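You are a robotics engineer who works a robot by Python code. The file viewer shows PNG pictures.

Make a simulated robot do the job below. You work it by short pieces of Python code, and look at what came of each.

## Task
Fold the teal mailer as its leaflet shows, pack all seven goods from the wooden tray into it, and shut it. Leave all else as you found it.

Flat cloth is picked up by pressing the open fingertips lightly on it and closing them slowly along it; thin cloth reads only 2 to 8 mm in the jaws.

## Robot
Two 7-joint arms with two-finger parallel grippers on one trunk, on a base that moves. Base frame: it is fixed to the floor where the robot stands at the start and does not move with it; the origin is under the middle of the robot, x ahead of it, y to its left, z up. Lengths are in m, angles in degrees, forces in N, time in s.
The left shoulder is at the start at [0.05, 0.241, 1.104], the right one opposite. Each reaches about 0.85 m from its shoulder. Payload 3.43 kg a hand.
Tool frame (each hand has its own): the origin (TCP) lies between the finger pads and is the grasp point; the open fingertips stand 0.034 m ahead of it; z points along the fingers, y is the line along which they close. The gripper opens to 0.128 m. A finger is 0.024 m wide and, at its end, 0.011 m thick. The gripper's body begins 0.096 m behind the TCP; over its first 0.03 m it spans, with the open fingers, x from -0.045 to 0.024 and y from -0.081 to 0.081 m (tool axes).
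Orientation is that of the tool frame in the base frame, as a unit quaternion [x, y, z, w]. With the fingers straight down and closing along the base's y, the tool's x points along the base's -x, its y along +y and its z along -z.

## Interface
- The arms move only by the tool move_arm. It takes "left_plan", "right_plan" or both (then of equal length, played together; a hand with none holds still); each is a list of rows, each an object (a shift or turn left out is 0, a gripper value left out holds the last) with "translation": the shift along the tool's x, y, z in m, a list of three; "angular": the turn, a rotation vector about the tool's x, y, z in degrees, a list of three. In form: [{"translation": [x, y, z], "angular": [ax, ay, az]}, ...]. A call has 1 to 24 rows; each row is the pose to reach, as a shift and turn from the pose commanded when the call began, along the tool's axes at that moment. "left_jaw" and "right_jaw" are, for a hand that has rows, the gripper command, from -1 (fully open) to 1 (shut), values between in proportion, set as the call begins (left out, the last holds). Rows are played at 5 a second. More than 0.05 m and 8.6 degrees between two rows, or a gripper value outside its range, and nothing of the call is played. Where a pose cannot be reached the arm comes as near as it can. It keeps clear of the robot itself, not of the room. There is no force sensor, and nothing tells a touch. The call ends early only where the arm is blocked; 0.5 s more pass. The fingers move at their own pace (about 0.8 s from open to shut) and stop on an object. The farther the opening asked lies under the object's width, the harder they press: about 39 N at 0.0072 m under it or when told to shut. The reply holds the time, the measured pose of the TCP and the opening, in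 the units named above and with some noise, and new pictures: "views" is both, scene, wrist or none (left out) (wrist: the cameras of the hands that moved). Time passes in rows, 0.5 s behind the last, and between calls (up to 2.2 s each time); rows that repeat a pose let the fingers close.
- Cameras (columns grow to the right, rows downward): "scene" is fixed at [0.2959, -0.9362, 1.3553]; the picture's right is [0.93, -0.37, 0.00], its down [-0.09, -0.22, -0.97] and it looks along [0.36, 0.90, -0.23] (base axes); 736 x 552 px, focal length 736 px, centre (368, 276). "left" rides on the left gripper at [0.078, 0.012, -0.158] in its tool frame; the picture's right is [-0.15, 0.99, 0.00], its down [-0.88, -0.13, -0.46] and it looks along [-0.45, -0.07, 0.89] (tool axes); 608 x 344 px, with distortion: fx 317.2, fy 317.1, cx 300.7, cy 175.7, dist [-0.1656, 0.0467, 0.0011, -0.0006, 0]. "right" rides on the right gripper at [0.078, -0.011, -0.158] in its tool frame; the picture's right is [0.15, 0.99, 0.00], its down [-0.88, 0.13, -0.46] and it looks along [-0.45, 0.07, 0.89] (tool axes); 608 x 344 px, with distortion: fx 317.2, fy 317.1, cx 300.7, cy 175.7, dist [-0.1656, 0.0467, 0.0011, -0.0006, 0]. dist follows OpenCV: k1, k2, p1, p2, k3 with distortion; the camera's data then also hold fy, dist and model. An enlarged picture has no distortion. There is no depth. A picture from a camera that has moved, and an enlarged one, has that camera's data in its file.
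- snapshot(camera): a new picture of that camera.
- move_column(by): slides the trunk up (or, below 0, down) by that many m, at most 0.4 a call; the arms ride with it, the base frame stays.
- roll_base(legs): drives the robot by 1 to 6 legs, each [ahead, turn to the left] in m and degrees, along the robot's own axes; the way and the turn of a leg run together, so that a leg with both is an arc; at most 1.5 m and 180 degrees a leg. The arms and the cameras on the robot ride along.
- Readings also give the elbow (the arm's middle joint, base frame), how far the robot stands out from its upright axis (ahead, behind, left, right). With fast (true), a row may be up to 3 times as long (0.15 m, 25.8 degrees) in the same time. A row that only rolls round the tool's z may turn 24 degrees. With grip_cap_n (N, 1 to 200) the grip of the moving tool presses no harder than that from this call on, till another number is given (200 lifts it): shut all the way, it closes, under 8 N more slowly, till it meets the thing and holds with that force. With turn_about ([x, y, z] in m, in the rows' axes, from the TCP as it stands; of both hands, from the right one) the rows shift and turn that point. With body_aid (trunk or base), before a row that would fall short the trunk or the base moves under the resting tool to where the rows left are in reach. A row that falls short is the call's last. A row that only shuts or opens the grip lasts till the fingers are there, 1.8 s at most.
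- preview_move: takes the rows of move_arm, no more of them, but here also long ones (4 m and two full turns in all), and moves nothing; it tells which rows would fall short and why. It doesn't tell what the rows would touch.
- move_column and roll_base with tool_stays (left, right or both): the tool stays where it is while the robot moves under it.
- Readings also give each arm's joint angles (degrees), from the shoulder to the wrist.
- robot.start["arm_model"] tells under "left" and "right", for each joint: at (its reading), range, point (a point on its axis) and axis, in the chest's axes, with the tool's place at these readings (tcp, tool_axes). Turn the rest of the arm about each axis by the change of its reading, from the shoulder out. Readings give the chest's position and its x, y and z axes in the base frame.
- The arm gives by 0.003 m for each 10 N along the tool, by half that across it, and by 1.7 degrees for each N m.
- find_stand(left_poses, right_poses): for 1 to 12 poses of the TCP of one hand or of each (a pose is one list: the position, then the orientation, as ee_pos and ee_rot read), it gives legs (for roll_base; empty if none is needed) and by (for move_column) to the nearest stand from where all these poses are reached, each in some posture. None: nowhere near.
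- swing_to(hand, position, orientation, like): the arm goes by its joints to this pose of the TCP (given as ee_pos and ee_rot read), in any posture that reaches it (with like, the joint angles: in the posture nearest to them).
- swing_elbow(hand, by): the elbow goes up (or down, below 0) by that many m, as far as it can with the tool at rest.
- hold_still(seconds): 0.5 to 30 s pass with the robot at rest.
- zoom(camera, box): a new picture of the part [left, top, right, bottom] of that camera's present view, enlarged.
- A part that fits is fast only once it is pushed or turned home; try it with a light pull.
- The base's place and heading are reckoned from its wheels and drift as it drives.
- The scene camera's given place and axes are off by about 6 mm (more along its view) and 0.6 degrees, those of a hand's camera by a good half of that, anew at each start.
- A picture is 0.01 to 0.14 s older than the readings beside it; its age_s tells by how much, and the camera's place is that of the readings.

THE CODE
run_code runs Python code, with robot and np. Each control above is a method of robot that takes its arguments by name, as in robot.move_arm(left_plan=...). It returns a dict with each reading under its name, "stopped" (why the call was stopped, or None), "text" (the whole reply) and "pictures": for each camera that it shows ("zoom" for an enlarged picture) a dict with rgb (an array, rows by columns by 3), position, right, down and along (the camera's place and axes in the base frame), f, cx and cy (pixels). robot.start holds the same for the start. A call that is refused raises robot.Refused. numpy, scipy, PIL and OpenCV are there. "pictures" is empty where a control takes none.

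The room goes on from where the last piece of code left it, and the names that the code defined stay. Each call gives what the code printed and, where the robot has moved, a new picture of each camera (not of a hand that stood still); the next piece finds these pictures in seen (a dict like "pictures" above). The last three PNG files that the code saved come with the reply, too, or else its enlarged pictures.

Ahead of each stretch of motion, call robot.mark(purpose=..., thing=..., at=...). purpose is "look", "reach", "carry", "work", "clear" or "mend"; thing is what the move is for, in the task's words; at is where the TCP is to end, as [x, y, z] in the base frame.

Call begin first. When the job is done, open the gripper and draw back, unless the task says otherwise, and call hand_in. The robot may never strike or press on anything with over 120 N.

Request:
begin()

```text
The code runs in /workdir/runs/start0.
time_s: 0.0
left_ee_pos: [0.3728, 0.2782, 0.9739]
left_ee_rot: [0.0, 1.0, 0.0, 0.0]
left_grip_width: 0.1282
left_joint angles: [77.8, 60.0, -53.8, 119.5, 97.5, -115.2, 59.2]
left_elbow: [0.2154, 0.5027, 1.0812]
right_ee_pos: [0.438, -0.0492, 1.0197]
right_ee_rot: [-0.001, 1.0, 0.0, 0.0]
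right_grip_width: 0.1277
right_joint angles: [105.5, 19.2, -82.3, 90.4, -75.0, 102.3, -106.2]
right_elbow: [0.3379, -0.3266, 1.1849]
trunk travel left (down, up): [-0.275, 0.126]
robot x, y, heading: [0.0025, -0.0019, 0.1]
stands out: [0.483, 0.28, 0.573, 0.385]
chest position: [0.0016, -0.0009, 1.1044]
chest axes: [[1.0, 0.0, 0.0], [0.0, 1.0, 0.0], [0.0, 0.0, 1.0]]
at 0 s; pictures: scene, right, left
```

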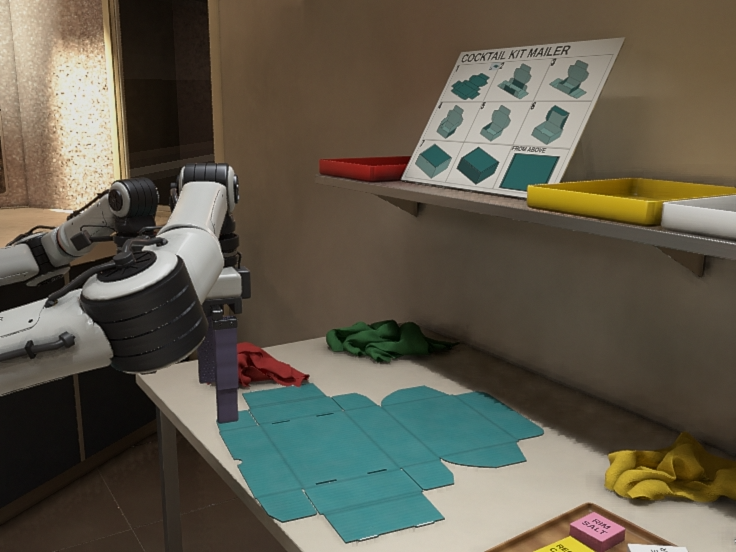

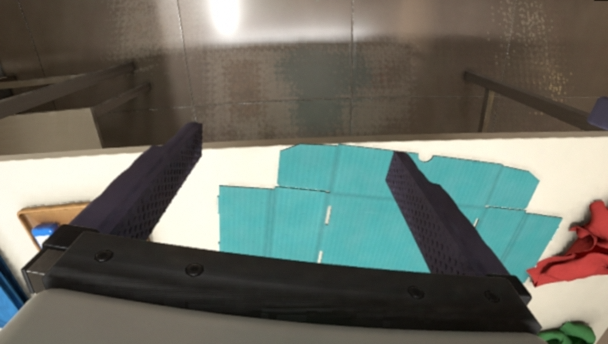

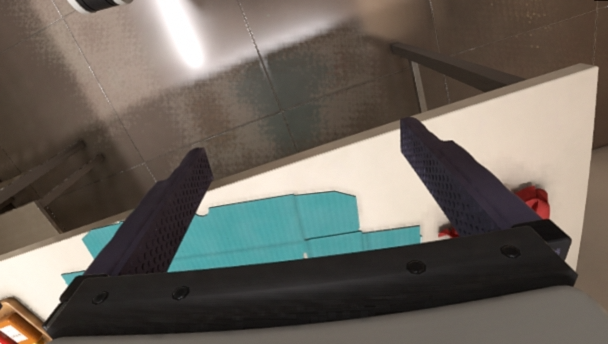

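```python
from PIL import Image
import cv2
print(robot.start.keys())
r=robot.zoom(camera='scene',box=[395,25,635,205])
Image.fromarray(r['pictures']['zoom']['rgb']).save('leaf.png')
r=robot.zoom(camera='scene',box=[200,330,580,552])
Image.fromarray(r['pictures']['zoom']['rgb']).save('blank.png')
print(r['text'])
print({k:v for k,v in r['pictures']['zoom'].items() if k!='rgb'}, r['pictures']['zoom']['rgb'].shape)
print(robot.start['arm_model'])
```

```text
dict_keys(['stopped', 'text', 'time_s', 'left_ee_pos', 'left_ee_rot', 'left_grip_width', 'left_joint angles', 'left_elbow', 'right_ee_pos', 'right_ee_rot', 'right_grip_width', 'right_joint angles', 'right_elbow', 'trunk travel left (down, up)', 'robot x, y, heading', 'stands out', 'chest position', 'chest axes', 'pictures', 'arm_model'])
1.94 times; it has an f, cx and cy of its own
{'position': array([ 0.2959, -0.9362,  1.3553]), 'right': array([ 0.93  , -0.3675,  0.    ]), 'down': array([-0.0858, -0.217 , -0.9724]), 'along': array([ 0.3574,  0.9043, -0.2334]), 'f': 1426.0, 'cx': 325.4, 'cy': 17.4, 'age_s': 0.044} (552, 736, 3)
{'left': {'at': [77.77, 60.02, -53.83, 119.46, 97.54, -115.17, 59.2], 'range': [[-66.0, 170.0], [-23.0, 147.0], [-147.0, 147.0], [2.0, 144.0], [-164.0, 164.0], [-115.0, 115.0], [-172.0, 172.0]], 'point': [[0.05, 0.1768, 0.0], [0.05, 0.2412, 0.0], [0.0954, 0.3217, -0.0098], [0.2176, 0.5016, -0.0242], [0.2785, 0.4381, 0.019], [0.3731, 0.2795, 0.1057], [0.3731, 0.2795, 0.0507]], 'axis': [[0.0, -1.0, 0.0], [0.2118, 0.0, 0.9773], [-0.4884, -0.8662, 0.1058], [0.3286, -0.2949, -0.8972], [-0.4637, 0.7773, -0.4253], [-0.8588, -0.5123, 0.0], [0.0, 0.0001, 1.0]], 'slides': [False, False, False, False, False, False, False], 'tcp': [0.3731, 0.2795, -0.1303], 'tool_axes': [[-1.0, -0.0003, 0.0], [-0.0003, 1.0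, -0.0001], [0.0, -0.0001, -1.0]]}, 'right': {'at': [105.45, 19.24, -82.34, 90.42, -74.97, 102.33, -106.18], 'range': [[-66.0, 170.0], [-23.0, 147.0], [-147.0, 147.0], [2.0, 144.0], [-164.0, 164.0], [-115.0, 115.0], [-172.0, 172.0]], 'point': [[0.05, -0.1767, 0.0], [0.05, -0.2411, 0.0], [0.1346, -0.2718, 0.0234], [0.3377, -0.3246, 0.0823], [0.3821, -0.241, 0.1079], [0.4377, -0.0496, 0.1514], [0.4377, -0.0496, 0.0964]], 'axis': [[0.0, -1.0, 0.0], [0.2665, 0.0, -0.9638], [0.91, -0.3295, 0.2516], [-0.3064, -0.1258, 0.9435], [0.2725, 0.9381, 0.2136], [-0.9603, 0.2789, 0.0002], [-0.0002, 0.0001, -1.0]], 'slides': [False, False, False, False, False, False, False], 'tcp': [0.4376, -0.0496, -0.0846], 'tool_axes': [[-1.0, 0.0002, 0.0002], [0.0002, 1.0, 0.0001], [-0.0002, 0.0001, -1.0]]}}
at 0 s; pictures: leaf.png, blank.png
```

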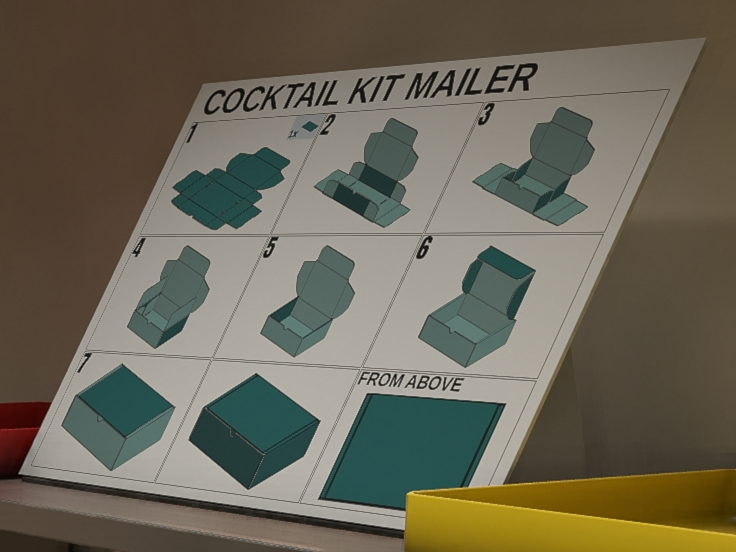

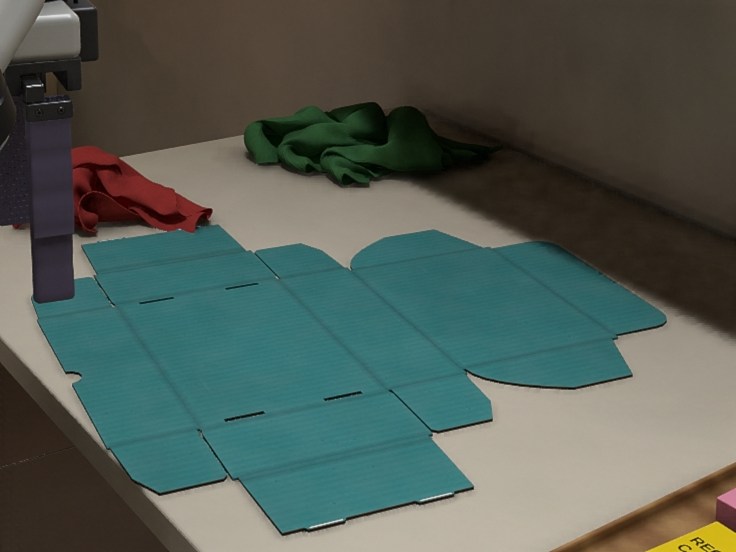

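```python
def zoom(cam,box,name=None):
    r=robot.zoom(camera=cam,box=box)
    p=r['pictures']['zoom']
    if name: Image.fromarray(p['rgb']).save(name)
    return p
zoom('scene',[440,58,540,108],'a.png')
zoom('scene',[490,52,600,108],'b.png')
zoom('scene',[410,98,520,190],'c.png')
```

```text
at 0 s; pictures: a.png, b.png, c.png
```

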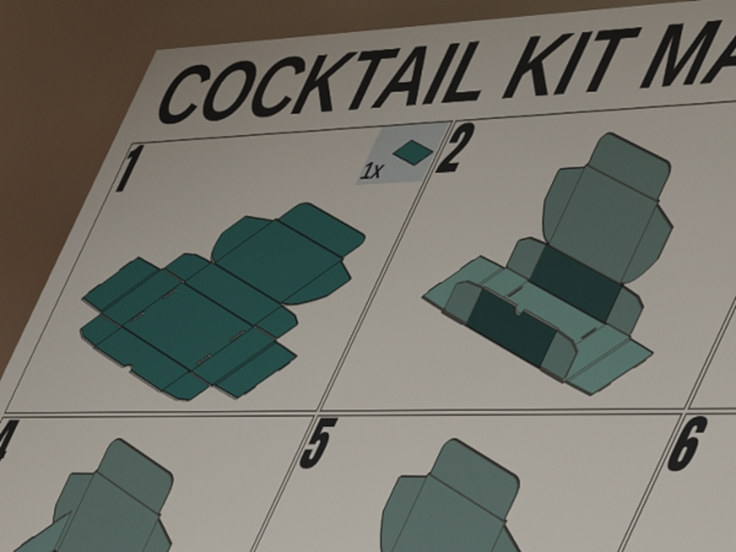

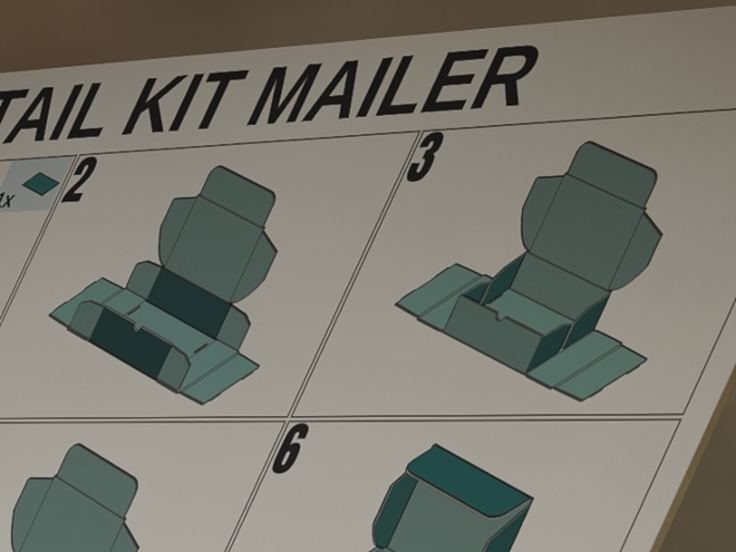

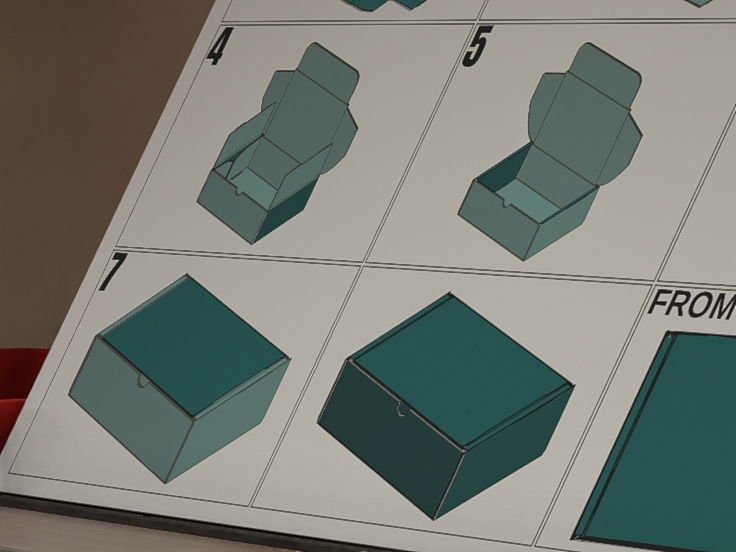

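```python
zoom('scene',[470,98,590,190],'a.png')
zoom('scene',[480,470,736,552],'b.png')
zoom('right',[0,150,160,344],'c.png')
```

```text
at 0 s; pictures: a.png, b.png, c.png
```

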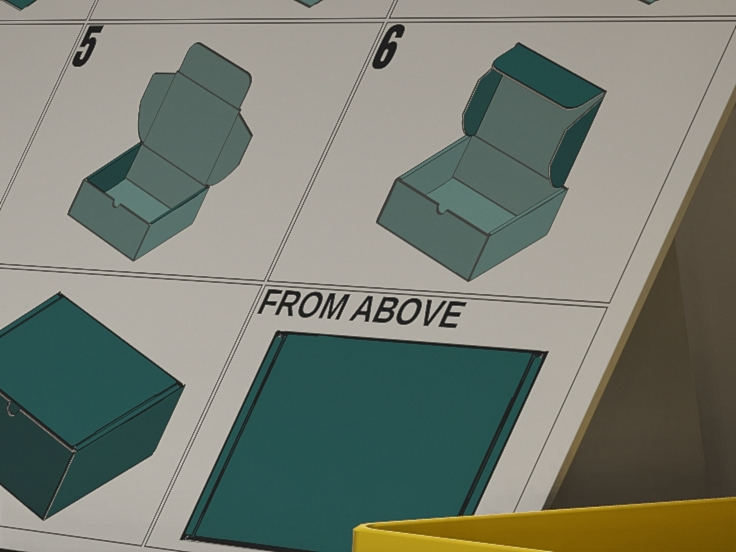

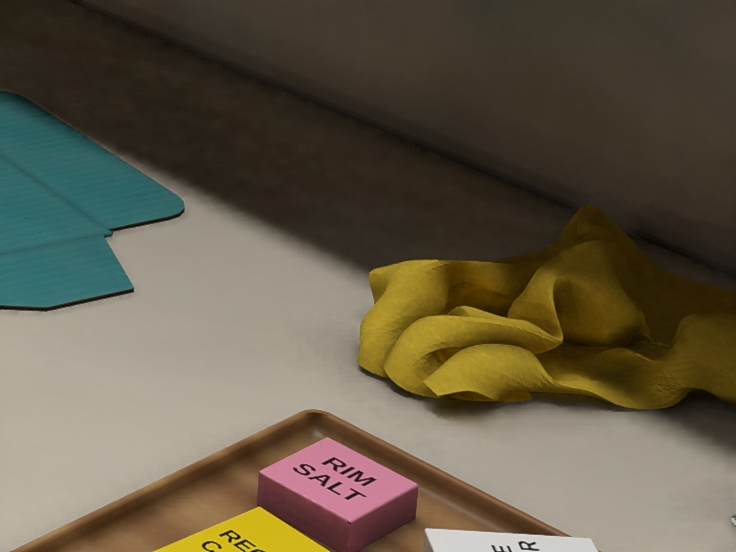

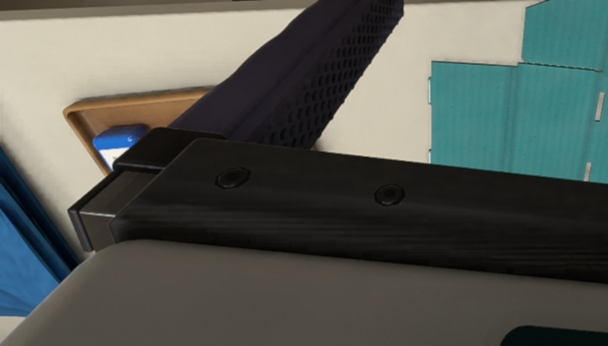

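```python
import json
from scipy.spatial.transform import Rotation as Rot
Z={}
Z['s1']=zoom('scene',[210,370,370,490],'a.png')
Z['s2']=zoom('scene',[225,440,385,552],'b.png')
Z['s3']=zoom('scene',[330,430,490,550],'c.png')
for k in Z: print(k,{a:b for a,b in Z[k].items() if a!='rgb'})
for c,p in robot.start['pictures'].items(): print(c,{a:b for a,b in p.items() if a!='rgb'})
```

```text
s1 {'position': array([ 0.2959, -0.9362,  1.3553]), 'right': array([ 0.93  , -0.3675,  0.    ]), 'down': array([-0.0858, -0.217 , -0.9724]), 'along': array([ 0.3574,  0.9043, -0.2334]), 'f': 3386.8, 'cx': 726.8, 'cy': -432.4, 'age_s': 0.044}
s2 {'position': array([ 0.2959, -0.9362,  1.3553]), 'right': array([ 0.93  , -0.3675,  0.    ]), 'down': array([-0.0858, -0.217 , -0.9724]), 'along': array([ 0.3574,  0.9043, -0.2334]), 'f': 3386.8, 'cx': 657.8, 'cy': -717.6, 'age_s': 0.044}
s3 {'position': array([ 0.2959, -0.9362,  1.3553]), 'right': array([ 0.93  , -0.3675,  0.    ]), 'down': array([-0.0858, -0.217 , -0.9724]), 'along': array([ 0.3574,  0.9043, -0.2334]), 'f': 3386.8, 'cx': 174.8, 'cy': -708.4, 'age_s': 0.044}
scene {'position': array([ 0.2959, -0.9362,  1.3553]), 'right': array([ 0.93  , -0.3675,  0.    ]), 'down': array([-0.0858, -0.217 , -0.9724]), 'along': array([ 0.3574,  0.9043, -0.2334]), 'f': 736.3, 'cx': 368.0, 'cy': 276.0, 'age_s': 0.044}
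right {'position': array([ 0.3599, -0.0615,  1.1778]), 'right': array([-0.1475,  0.9891, -0.0012]), 'down': array([0.8803, 0.1318, 0.4556]), 'along': array([ 0.4508,  0.0662, -0.8902]), 'f': 317.2, 'cx': 300.7, 'cy': 175.7, 'fy': 317.1, 'dist': array([-0.1656,  0.0467,  0.0011, -0.0006,  0.    ]), 'model': 'radial', 'age_s': 0.038}
left {'position': array([0.2953, 0.2914, 1.1315]), 'right': array([ 0.1453,  0.9894, -0.0017]), 'down': array([ 0.8811, -0.1286,  0.4552]), 'along': array([ 0.4502, -0.0675, -0.8903]), 'f': 317.2, 'cx': 300.7, 'cy': 175.7, 'fy': 317.1, 'dist': array([-0.1656,  0.0467,  0.0011, -0.0006,  0.    ]), 'model': 'radial', 'age_s': 0.048}
at 0 s; pictures: a.png, b.png, c.png
```

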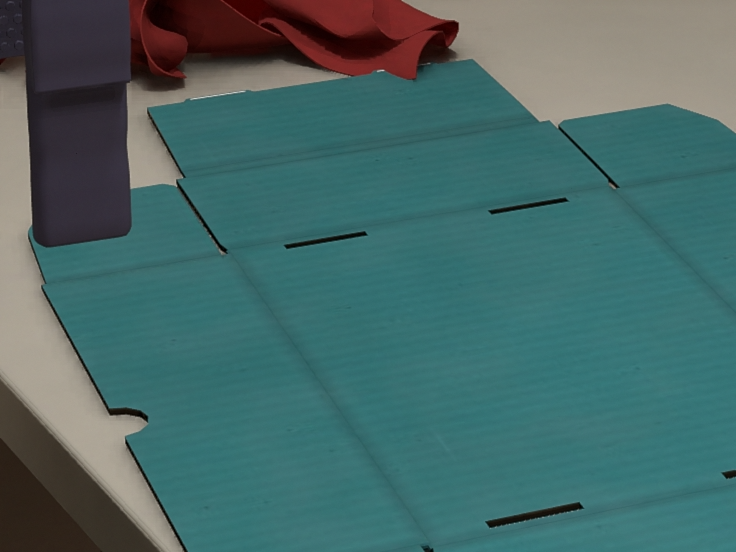

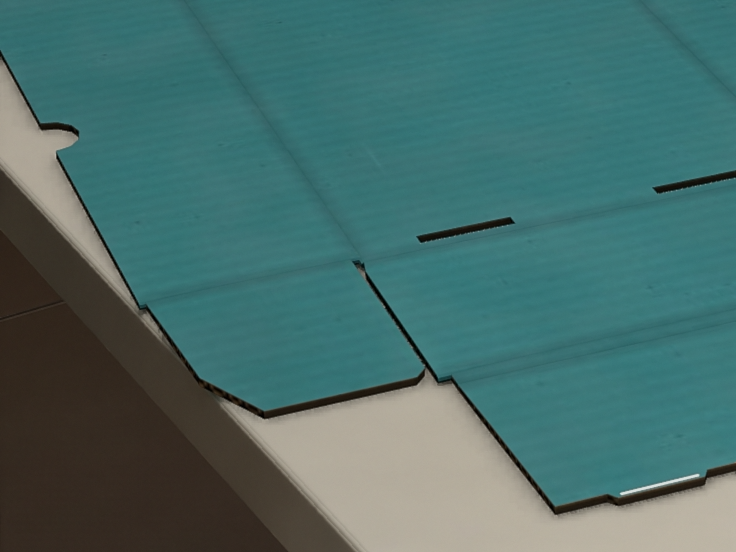

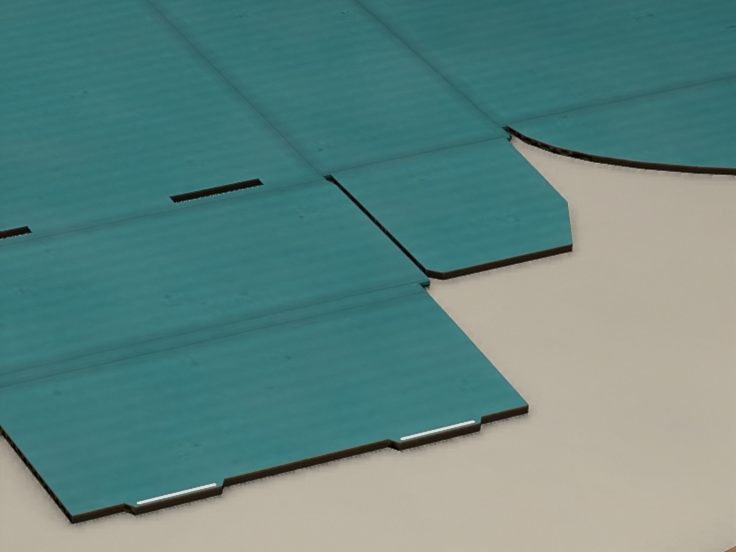

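```python
Z['s4']=zoom('scene',[370,360,550,495],'a.png')
Z['r1']=zoom('right',[200,125,420,275],'b.png')
Z['r2']=zoom('right',[400,130,608,290],'c.png')
for k in ['s4','r1','r2']: print(k,{a:b for a,b in Z[k].items() if a!='rgb'})
```

```text
s4 {'position': array([ 0.2959, -0.9362,  1.3553]), 'right': array([ 0.93  , -0.3675,  0.    ]), 'down': array([-0.0858, -0.217 , -0.9724]), 'along': array([ 0.3574,  0.9043, -0.2334]), 'f': 3010.5, 'cx': -8.2, 'cy': -343.5, 'age_s': 0.044}
r1 {'position': array([ 0.3599, -0.0615,  1.1778]), 'right': array([-0.1475,  0.9891, -0.0012]), 'down': array([0.8803, 0.1318, 0.4556]), 'along': array([ 0.4508,  0.0662, -0.8902]), 'f': 704.3, 'cx': 281.3, 'cy': 116.1, 'age_s': 0.038}
r2 {'position': array([ 0.3599, -0.0615,  1.1778]), 'right': array([-0.1475,  0.9891, -0.0012]), 'down': array([0.8803, 0.1318, 0.4556]), 'along': array([ 0.4508,  0.0662, -0.8902]), 'f': 588.4, 'cx': -67.6, 'cy': 99.3, 'age_s': 0.038}
at 0 s; pictures: a.png, b.png, c.png
```

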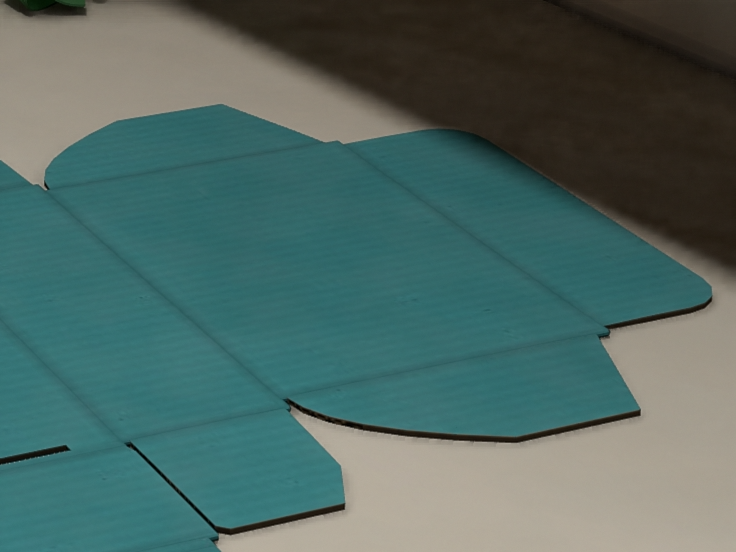

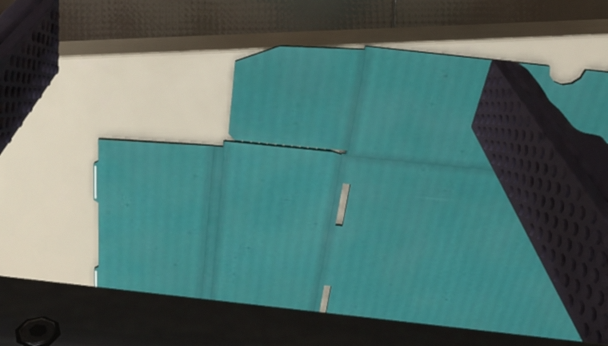

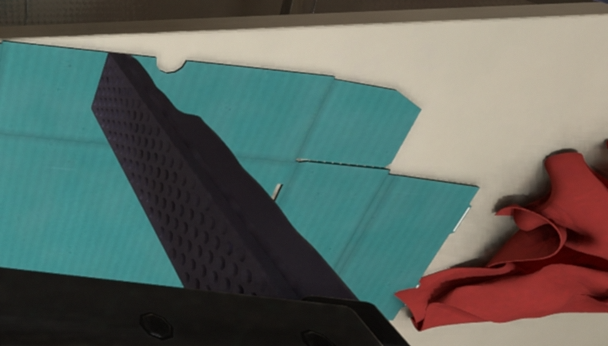

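```python
def ray(p,u,v):
    if 'dist' in p and p.get('dist') is not None:
        K=np.array([[p['f'],0,p['cx']],[0,p['fy'],p['cy']],[0,0,1]])
        xy=cv2.undistortPointsIter(np.array([[[u,v]]],float),K,np.array(p['dist']),None,None,(3,100,1e-9))[0,0]
    else:
        xy=np.array([(u-p['cx'])/p['f'],(v-p['cy'])/p['f']])
    d=np.array(p['along'])+xy[0]*np.array(p['right'])+xy[1]*np.array(p['down'])
    return np.array(p['position'],float),d/np.linalg.norm(d)
def onz(p,u,v,z):
    o,d=ray(p,u,v); return o+d*(z-o[2])/d[2]
def onplane(p,u,v,p0,n):
    o,d=ray(p,u,v); n=np.array(n); return o+d*((np.array(p0)-o)@n)/(d@n)
def tri(*obs):
    A=np.zeros((3,3));b=np.zeros(3);rs=[]
    for p,u,v in obs:
        o,d=ray(p,u,v);M=np.eye(3)-np.outer(d,d);A+=M;b+=M@o;rs.append((o,M))
    x=np.linalg.solve(A,b)
    return x,[float(np.linalg.norm(M@(x-o))) for o,M in rs]
def proj(p,X):
    X=np.atleast_2d(X)-np.array(p['position'])
    x=X@np.array(p['right']);y=X@np.array(p['down']);z=X@np.array(p['along'])
    x=x/z;y=y/z
    if 'dist' in p and p.get('dist') is not None:
        k1,k2,p1,p2,k3=p['dist'];r2=x*x+y*y;s=1+k1*r2+k2*r2*r2+k3*r2**3
        x,y=x*s+2*p1*x*y+p2*(r2+2*x*x),y*s+p1*(r2+2*y*y)+2*p2*x*y
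    return np.stack([p['f']*x+p['cx'],p.get('fy',p['f'])*y+p['cy']],1)
np.set_printoptions(precision=4,suppress=True,linewidth=160)
print(tri((Z['s2'],556,509),(Z['r1'],99,139)))
print(tri((Z['s2'],438,380),(Z['r1'],224,142)))
print(tri((Z['s2'],264,411),(Z['r1'],235,61)))
print(tri((Z['s2'],140,305),(Z['r1'],365,45)))
print(tri((Z['s2'],57,151),(Z['r1'],549,65)))
print(tri((Z['s1'],148,107),(Z['r2'],479,186)))
print(tri((Z['s1'],177,180),(Z['r2'],390,169)))
print(tri((Z['s1'],42,286),(Z['r2'],335,75)))
Z['l1']=zoom('left',[170,150,450,290],'a.png')
Z['l2']=zoom('left',[0,170,220,344],'b.png')
```

```text
(array([ 0.581 , -0.1414,  0.8002]), [0.001976369174329786, 0.001976369174329844])
(array([ 0.5713, -0.0657,  0.7999]), [0.0025019620680298703, 0.0025019620680300394])
(array([ 0.5173, -0.0652,  0.801 ]), [0.0018363135996004828, 0.0018363135996006213])
(array([0.497 , 0.0071, 0.8004]), [0.0016382132036353158, 0.0016382132036354032])
(array([0.4934, 0.1149, 0.8005]), [0.0015585835794687582, 0.0015585835794686977])
(array([0.5612, 0.3969, 0.801 ]), [0.001313266989264071, 0.0013132669892641673])
(array([0.5572, 0.3225, 0.7991]), [0.0016732076679746005, 0.0016732076679744866])
(array([0.4889, 0.2453, 0.7988]), [0.0015477873492125457, 0.0015477873492123952])
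at 0 s; pictures: a.png, b.png
```

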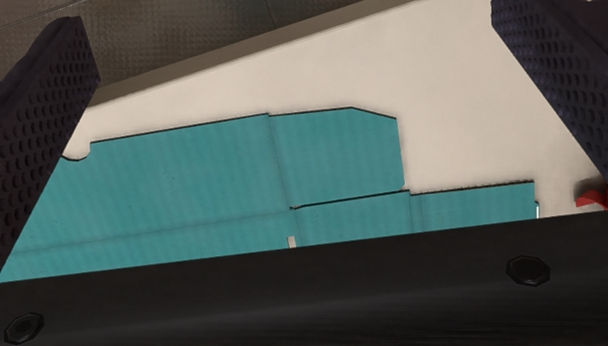

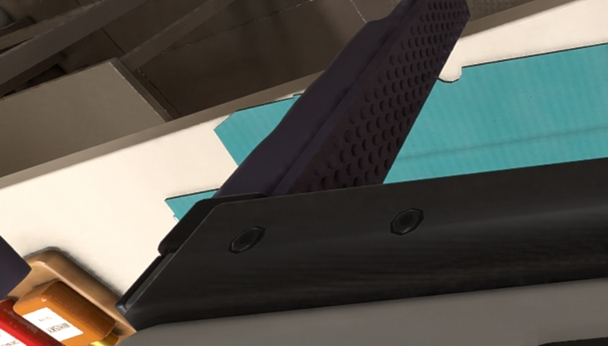

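```python
print(tri((Z['l1'],534,181),(Z['r2'],479,186)),tri((Z['l1'],534,181),(Z['s1'],148,107)))
print(tri((Z['l1'],409,191),(Z['r2'],390,169)),tri((Z['l1'],409,191),(Z['s1'],177,180)))
print(tri((Z['l1'],269,114),(Z['r2'],335,75)),tri((Z['l1'],269,114),(Z['s1'],42,286)))
print(tri((Z['l1'],90,142),(Z['r2'],186,61)),tri((Z['l1'],90,142),(Z['s1'],110,408)))
def ortho(p,z,x0,x1,y0,y1,res=0.001,grid=0.05):
    # picture up = +x, left = +y
    xs=np.arange(x1,x0,-res);ys=np.arange(y1,y0,-res)
    X,Y=np.meshgrid(xs,ys,indexing='ij')
    P=np.stack([X.ravel(),Y.ravel(),np.full(X.size,z)],1)
    uv=proj(p,P).reshape(X.shape+(2,)).astype(np.float32)
    im=cv2.remap(p['rgb'],uv[...,0],uv[...,1],cv2.INTER_CUBIC)
    im=np.ascontiguousarray(im)
    if grid:
        for x in np.arange(np.ceil(x0/grid)*grid,x1,grid):
            r=int(round((x1-x)/res));cv2.line(im,(0,r),(8,r),(255,255,0),1);cv2.putText(im,'%.2f'%x,(8,r+4),0,0.35,(255,255,0))
        for y in np.arange(np.ceil(y0/grid)*grid,y1,grid):
            c=int(round((y1-y)/res));cv2.line(im,(c,0),(c,8),(255,255,0),1);cv2.putText(im,'%.2f'%y,(c-14,20),0,0.35,(255,255,0))
        for x in np.arange(np.ceil(x0/grid)*grid,x1,grid):
            for y in np.arange(np.ceil(y0/grid)*grid,y1,grid):
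                cv2.circle(im,(int(round((y1-y)/res)),int(round((x1-x)/res))),1,(255,255,0),-1)
    return im
Z['sall']=zoom('scene',[200,340,736,552])
Image.fromarray(ortho(Z['sall'],0.800,0.42,1.15,-0.55,0.55)).save('a.png')
Image.fromarray(ortho(robot.start['pictures']['right'],0.800,0.42,0.9,-0.55,0.55)).save('b.png')
```

```text
(array([0.5706, 0.4163, 0.7854]), [0.0004604578586146551, 0.0004604578586145825]) (array([0.5634, 0.4131, 0.7936]), [9.897971386454181e-05, 9.897971386474435e-05])
(array([0.565 , 0.3351, 0.7875]), [0.00022528970029564094, 0.00022528970029543665]) (array([0.5588, 0.3341, 0.7937]), [0.0008291418392954959, 0.0008291418392955729])
(array([0.4938, 0.2539, 0.7886]), [0.0002430421216611376, 0.00024304212166110486]) (array([0.4894, 0.2544, 0.7943]), [0.000647864483530949, 0.000647864483531063])
(array([0.4973, 0.1413, 0.791 ]), [0.0012112075153281777, 0.0012112075153280992]) (array([0.4924, 0.1438, 0.7966]), [0.00022710183125493683, 0.0002271018312548118])
at 0 s; pictures: a.png, b.png
```

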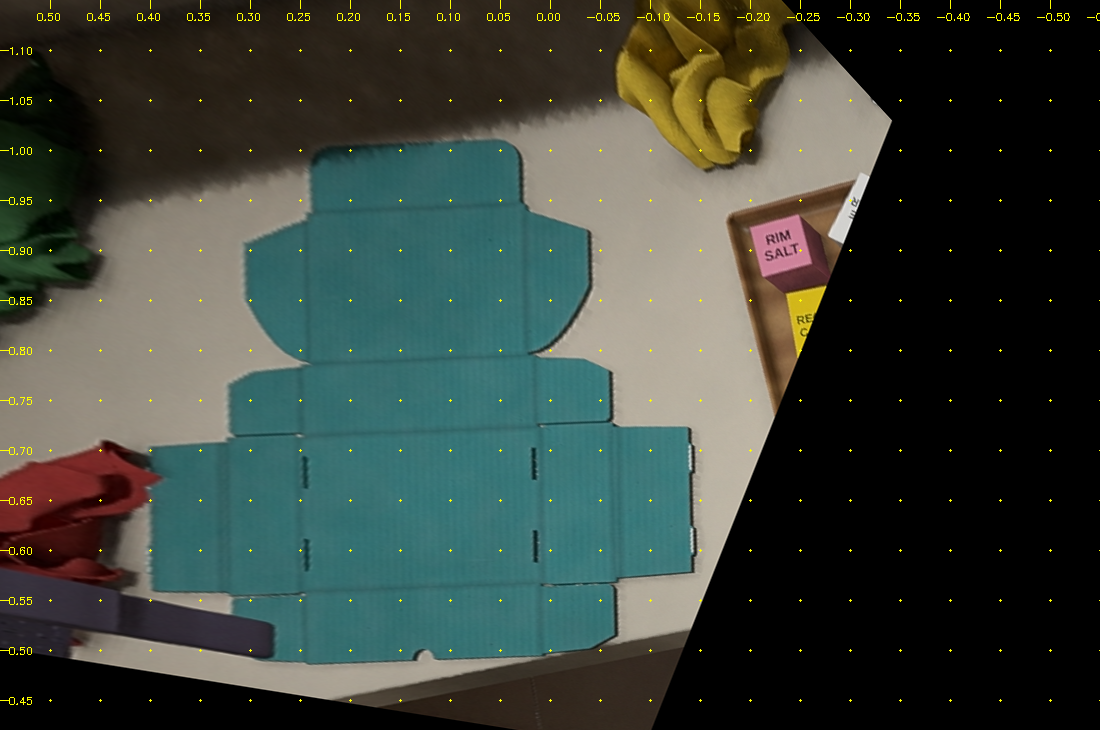

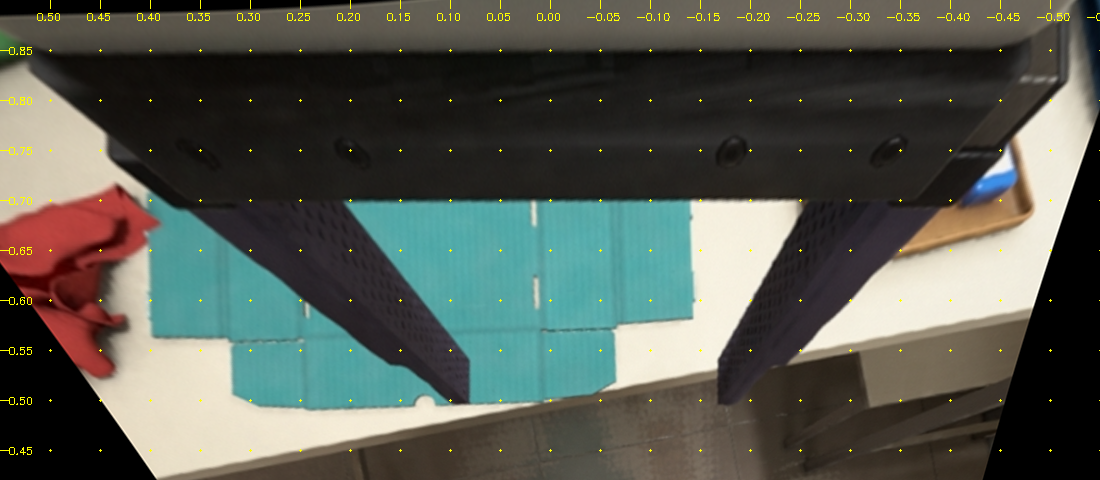

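```python
import datetime
S0=robot.start['pictures']['scene'];R0=robot.start['pictures']['right'];L0=robot.start['pictures']['left']
zt=0.794
print('table edge',onz(S0,136,375,zt),onz(S0,300,551,zt),onz(L0,598,68,zt),onz(L0,2,258,zt),onz(R0,2,160,zt),onz(R0,600,137,zt))
print('wall foot',onz(S0,462,342,zt),onz(S0,730,438,zt))
print('floor things',onz(R0,484,132,0),onz(R0,467,75,0),onz(R0,133,68,0),onz(L0,393,47,0))
Z['sh']=zoom('scene',[300,130,736,320],'a.png')
Z['fg']=zoom('scene',[170,250,290,430],'b.png')
print([x for x in dir(robot) if not x.startswith('_')])
```

```text
table edge [0.3773 0.5912 0.794 ] [ 0.5212 -0.1297  0.794 ] [0.3768 0.626  0.794 ] [ 0.544  -0.2372  0.794 ] [ 0.5942 -0.4848  0.794 ] [0.426  0.3901 0.794 ]
wall foot [1.1161 0.531  0.794 ] [ 1.2944 -0.0882  0.794 ]
floor things [0.6435 0.7438 0.    ] [0.4377 0.5869 0.    ] [ 0.5985 -0.6653  0.    ] [0.421  0.5921 0.    ]
['Refused', 'start']
at 0 s; pictures: a.png, b.png
```

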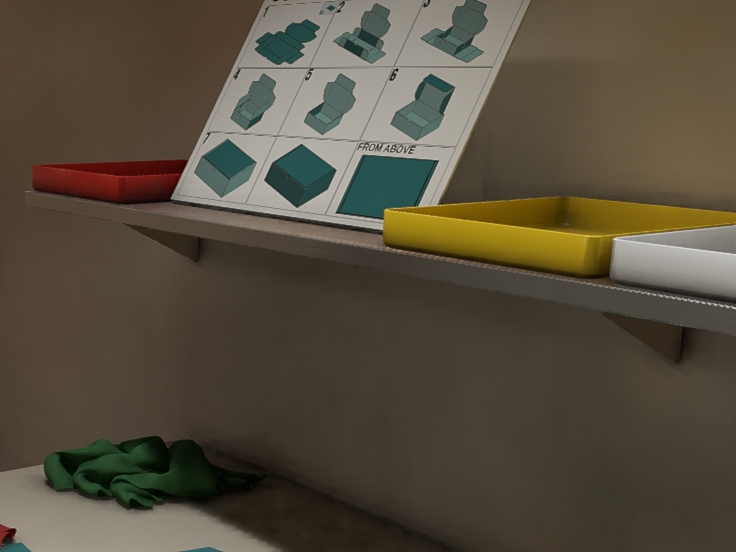

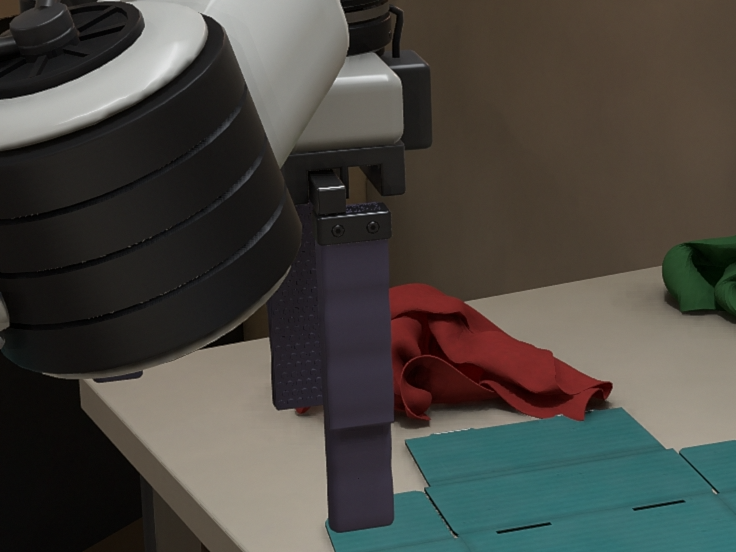

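```python
st=robot.start
def pose(r,h): return np.array(r[h+'_ee_pos'],float),Rot.from_quat(r[h+'_ee_rot']).as_matrix()
for h in ['left','right']:
    p,R=pose(st,h);w=st[h+'_grip_width']/2
    pts=np.array([[sx*0.012,sy*(w+o),0.034] for sy in(-1,1) for o in (0,0.011) for sx in (1,-1)])
    W=p+pts@R.T
    print(h,proj(st['pictures'][h],W).round(1).tolist())
    if h=='right': print('scene',proj(Z['fg'],W).round(1).tolist())
Z['rf']=zoom('right',[170,105,430,205],'a.png')
Z['lf']=zoom('left',[170,105,440,205],'b.png')
for h,k in [('left','lf'),('right','rf')]:
    p,R=pose(st,h);w=st[h+'_grip_width']/2
    pts=np.array([[sx*0.012,sy*(w+o),0.034] for sy in(-1,1) for o in (0,0.011) for sx in (1,-1)])
    print(h,proj(Z[k],p+pts@R.T).round(1).tolist())
```

```text
left [[199.6, 146.1], [209.2, 178.0], [184.1, 148.5], [194.4, 180.0], [395.7, 118.8], [396.5, 153.3], [412.6, 116.8], [412.6, 151.3]]
right [[205.4, 119.1], [204.7, 153.4], [188.5, 117.0], [188.6, 151.4], [400.2, 146.4], [390.7, 178.2], [415.7, 148.8], [405.5, 180.3]]
scene [[324.3, 516.3], [385.7, 506.8], [329.5, 527.5], [391.6, 517.8], [271.3, 402.5], [326.0, 395.1], [267.3, 394.0], [321.5, 386.7]]
left [[70.5, 154.5], [92.7, 224.9], [35.1, 159.4], [59.0, 229.4], [503.4, 94.1], [504.0, 170.6], [542.4, 88.6], [540.9, 165.7]]
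right [[86.3, 91.3], [85.7, 170.6], [45.9, 85.6], [47.4, 165.5], [533.7, 154.2], [510.8, 227.3], [570.5, 159.4], [545.8, 232.0]]
at 0 s; pictures: a.png, b.png
```

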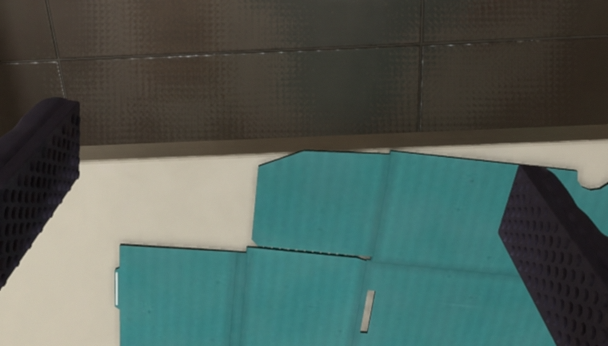

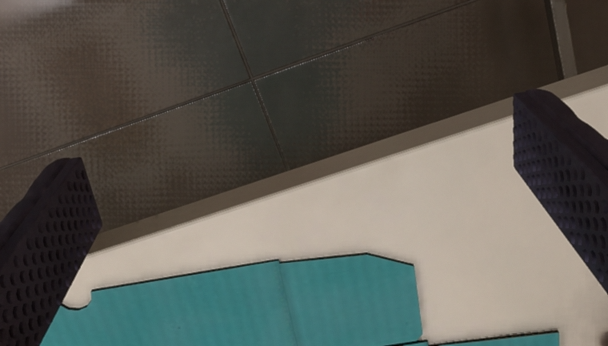

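```python
from scipy.optimize import least_squares
CAL={'scene':np.zeros(6),'left':np.zeros(6),'right':np.zeros(6)}
def corr(p,cam,c=None):
    c=CAL[cam] if c is None else c
    M=np.stack([p['right'],p['down'],p['along']],1)
    U,_,Vt=np.linalg.svd(M);M=U@Vt
    q=dict(p);q['position']=np.array(p['position'])+M@c[:3]
    M2=M@Rot.from_rotvec(c[3:]).as_matrix()
    q['right'],q['down'],q['along']=M2[:,0],M2[:,1],M2[:,2]
    return q
camof=lambda k:{'s':'scene','f':'scene','r':'right','l':'left'}[k[0]]
OBS=[[('s2',556,509),('r1',99,139),('s3',72,516),('rf',120.5,244),('l2',165,200)],
[('s2',438,380),('r1',224,142),('rf',247,247)],
[('s2',264,411),('r1',235,61),('l2',215,130),('rf',259,165)],
[('s2',140,305),('r1',365,45),('rf',390,151)],
[('s2',57,151),('r1',549,65),('s1',125,437),('r2',156,57)],
[('s1',148,107),('r2',479,186),('l1',534,181),('lf',558,332)],
[('s1',177,180),('r2',390,169),('l1',409,191)],
[('s1',42,286),('r2',335,75),('l1',269,114),('lf',279,260)],
[('s1',110,408),('r2',186,61),('l1',90,142),('r1',585,70),('l2',462,67),('lf',92,290)],
[('r2',421,110),('l1',397,119),('lf',414,265)],
[('r2',397,90),('l1',353,108),('lf',367,253)]]
def tipw(r,h,sx,sy,o=0):
    p,R=pose(r,h);return p+R@np.array([sx*0.012,sy*(r[h+'_grip_width']/2+o),0.034])
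FIX=[('rf',79.5,100,tipw(st,'right',1,-1)),('rf',79.5,177,tipw(st,'right',-1,-1)),('rf',522,165,tipw(st,'right',1,1)),('rf',499,233,tipw(st,'right',-1,1)),
('lf',81,157,tipw(st,'left',1,-1)),('lf',102,226,tipw(st,'left',-1,-1)),('lf',513,94,tipw(st,'left',1,1)),('lf',513,166,tipw(st,'left',-1,1)),
('fg',331,533,tipw(st,'right',1,-1,0.011)),('fg',395,525,tipw(st,'right',-1,-1,0.011)),('fg',274,410,tipw(st,'right',1,1))]
def res(x):
    C={'scene':x[0:6],'left':x[6:12],'right':x[12:18]};z=x[18];P=x[19:].reshape(-1,2)
    Q={k:corr(Z[k],camof(k),C[camof(k)]) for k in ['s1','s2','s3','r1','r2','rf','l1','l2','lf','fg']}
    r=[]
    for i,o in enumerate(OBS):
        for k,u,v in o: r+=list((proj(Q[k],np.r_[P[i],z])[0]-[u,v])/(2 if k[0]=='s' else 1.2))
    for k,u,v,X in FIX: r+=list((proj(Q[k],X)[0]-[u,v])/3)
    r+=list(x[0:3]/[0.004,0.004,0.007])+list(x[3:6]/np.radians(0.4))
    for j in (6,12): r+=list(x[j:j+3]/0.0025)+list(x[j+3:j+6]/np.radians(0.25))
    return np.array(r)
x0=np.r_[np.zeros(18),0.797,np.concatenate([onz(Z[o[0][0]],o[0][1],o[0][2],0.797)[:2] for o in OBS])]
s=least_squares(res,x0,x_scale=0.001)
print(s.cost,s.x[18],np.sqrt(np.linalg.inv(s.jac.T@s.jac)[18,18]))
for i,c in enumerate(['scene','left','right']): CAL[c]=s.x[6*i:6*i+6];print(c,CAL[c][:3],np.degrees(CAL[c][3:]))
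print(s.x[19:].reshape(-1,2));print(np.abs(s.fun).max())
ZB=s.x[18]
Z['sb']=zoom('scene',[210,365,460,552]);
Image.fromarray(ortho(corr(Z['sb'],'scene'),ZB,0.47,0.82,-0.17,0.43,res=0.0005)).save('a.png')
Image.fromarray(ortho(corr(Z['s4'],'scene'),ZB,0.70,1.05,-0.10,0.36,res=0.0005)).save('b.png')
```

```text
17.440867731367057 0.7996037335717916 0.001044607358307377
scene [ 0.0023 -0.0012 -0.0062] [ 0.1633 -0.1619 -0.1411]
left [-0.0035  0.0002  0.0003] [-0.0203  0.1408  0.2832]
right [ 0.0015 -0.0015 -0.0036] [ 0.1358  0.3652 -0.0679]
[[ 0.5804 -0.1385]
 [ 0.5704 -0.0622]
 [ 0.5164 -0.0615]
 [ 0.4957  0.0113]
 [ 0.4916  0.1206]
 [ 0.56    0.408 ]
 [ 0.5553  0.3304]
 [ 0.4866  0.2519]
 [ 0.4908  0.1426]
 [ 0.502   0.3266]
 [ 0.4901  0.3013]]
1.4607489027284724
at 0 s; pictures: a.png, b.png
```

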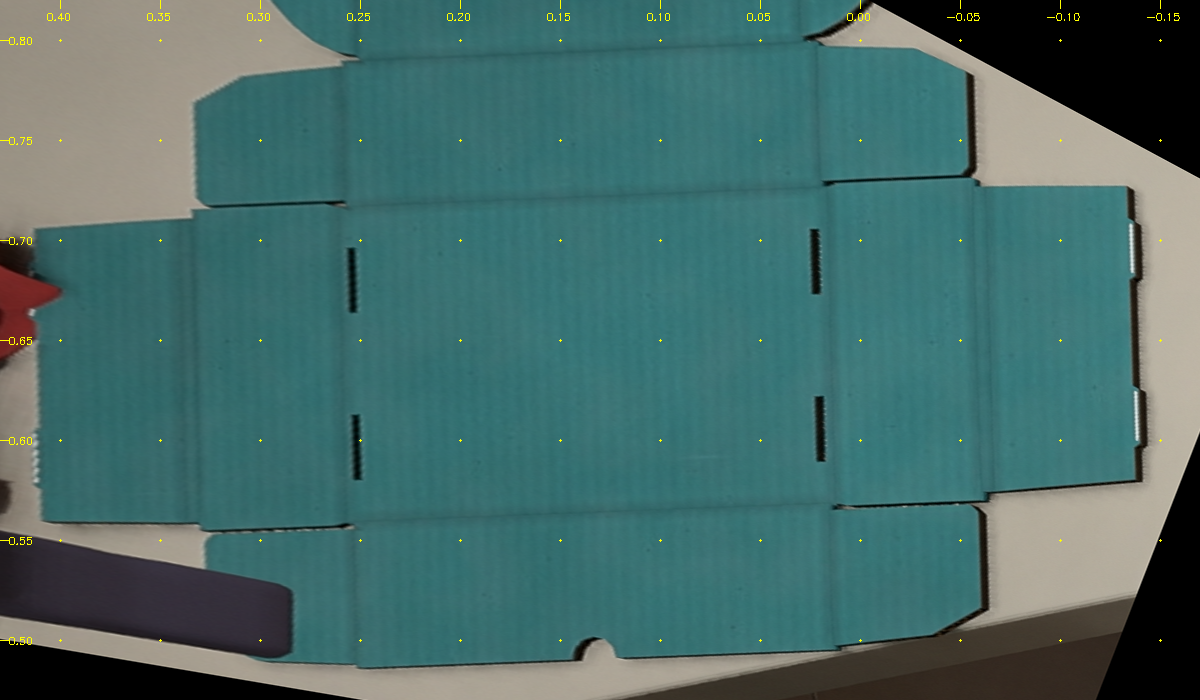

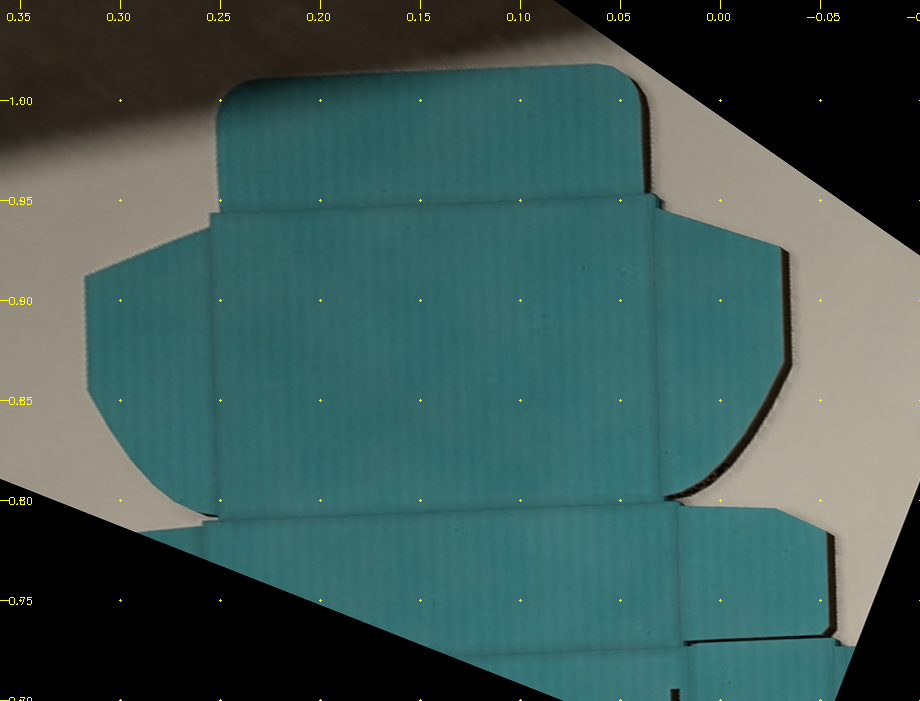

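```python
def Rz(a): return Rot.from_euler('z',a,degrees=True).as_matrix()
def Ry(a): return Rot.from_euler('y',a,degrees=True).as_matrix()
def Rx(a): return Rot.from_euler('x',a,degrees=True).as_matrix()
def orthob(p,o,R,u0,u1,v0,v1,res=0.0005,grid=0.02):
    us=np.arange(u1,u0,-res);vs=np.arange(v1,v0,-res)
    U,V=np.meshgrid(us,vs,indexing='ij')
    P=o+np.stack([U.ravel(),V.ravel(),0*U.ravel()],1)@R.T
    uv=proj(p,P).reshape(U.shape+(2,)).astype(np.float32)
    im=np.ascontiguousarray(cv2.remap(p['rgb'],uv[...,0],uv[...,1],cv2.INTER_CUBIC))
    for u in np.arange(np.ceil(u0/grid)*grid,u1,grid):
        r=int(round((u1-u)/res));cv2.putText(im,'%d'%round(u*1000),(2,r+4),0,0.35,(255,255,0))
        for v in np.arange(np.ceil(v0/grid)*grid,v1,grid):
            im[min(r,im.shape[0]-1),min(int(round((v1-v)/res)),im.shape[1]-1)]=(255,255,0)
    for v in np.arange(np.ceil(v0/grid)*grid,v1,grid):
        cv2.putText(im,'%d'%round(v*1000),(int(round((v1-v)/res))-12,10),0,0.35,(255,255,0))
    return im
o=np.array([0.643,0.1372,ZB]);Rb=Rz(2.17)
im=orthob(corr(Z['sb'],'scene'),o,Rb,-0.17,0.17,-0.3,0.3)
im=np.clip((im.astype(float)-60)*2.2,0,255).astype(np.uint8)
Image.fromarray(im).save('a.png')
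def uvb(k,u,v): return ((onz(corr(Z[k],camof(k)),u,v,ZB)-o)@Rb*1000).round(1)[:2].tolist()
for n,a in dict(backR=('s4',287,399),backL=('s4',34,185),lidR=('s4',609,330),lidL=('s4',338,141),tuckR=('s4',606,325),tuckL=('s4',343,144),tuckT=('s4',700,280),tuckT2=('s4',480,135),flapR0=('s4',599,337),flapR1=('s4',640,410),flapR2=('s4',520,436),flapL1=('s4',222,104),flapL2=('s4',119,121),earR0=('s4',289,409),earR1=('s4',341,465),earR2=('s4',345,504),earR3=('s4',230,528),earR4=('s4',217,525),
  outR=('s3',430,281),inR0=('s3',425,288),inR1=('s3',528,404),inR2=('s3',72,516),tab0=('s3',136,507),tab1=('s3',221,489),tab2=('s3',401,443),tab3=('s3',480,425),sl0=('s3',170,197),sl1=('s3',259,179),sl2=('s3',263,184),sl3=('s2',417,237),sl4=('s2',511,217),sl5=('s2',515,222),
  crF=('s2',362,260),crB=('s3',326,176),fw=('s2',140,305),fe=('s2',146,308),fe1=('s2',199,379),fe2=('s2',264,411),fe3=('s2',418,377),o0=('s2',438,380),i0=('s2',452,377)).items(): print(n,uvb(*a),end='; ')
```

```text
backR [154.2, -115.7]; backL [149.2, 115.3]; lidR [306.2, -115.2]; lidL [304.6, 105.6]; tuckR [307.8, -110.8]; tuckL [305.0, 101.4]; tuckT [370.1, -90.6]; tuckT2 [371.3, 85.0]; flapR0 [298.7, -118.9]; flapR1 [276.7, -178.5]; flapR2 [221.8, -177.8]; flapL1 [275.7, 169.5]; flapL2 [219.2, 169.7]; earR0 [150.9, -123.3]; earR1 [147.2, -170.2]; earR2 [133.9, -196.3]; earR3 [86.9, -194.7]; earR4 [83.6, -191.0]; outR [80.5, -198.1]; inR0 [77.0, -201.3]; inR1 [74.1, -273.3]; inR2 [-72.8, -272.6]; tab0 [-54.5, -275.7]; tab1 [-28.6, -277.2]; tab2 [29.6, -276.7]; tab3 [55.4, -277.6]; sl0 [25.9, -114.8]; sl1 [58.6, -115.3]; sl2 [58.4, -119.0]; sl3 [-57.8, -114.3]; sl4 [-25.0, -114.2]; sl5 [-24.9, -117.8]; crF [-79.0, -121.1]; crB [80.4, -122.5]; fw [-151.9, -119.7]; fe [-150.7, -122.2]; fe1 [-146.8, -168.3]; fe2 [-133.9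, -192.9]; fe3 [-85.7, -193.5]; o0 [-80.8, -197.5]; i0 [-76.3, -197.6];
at 0 s; pictures: a.png
```

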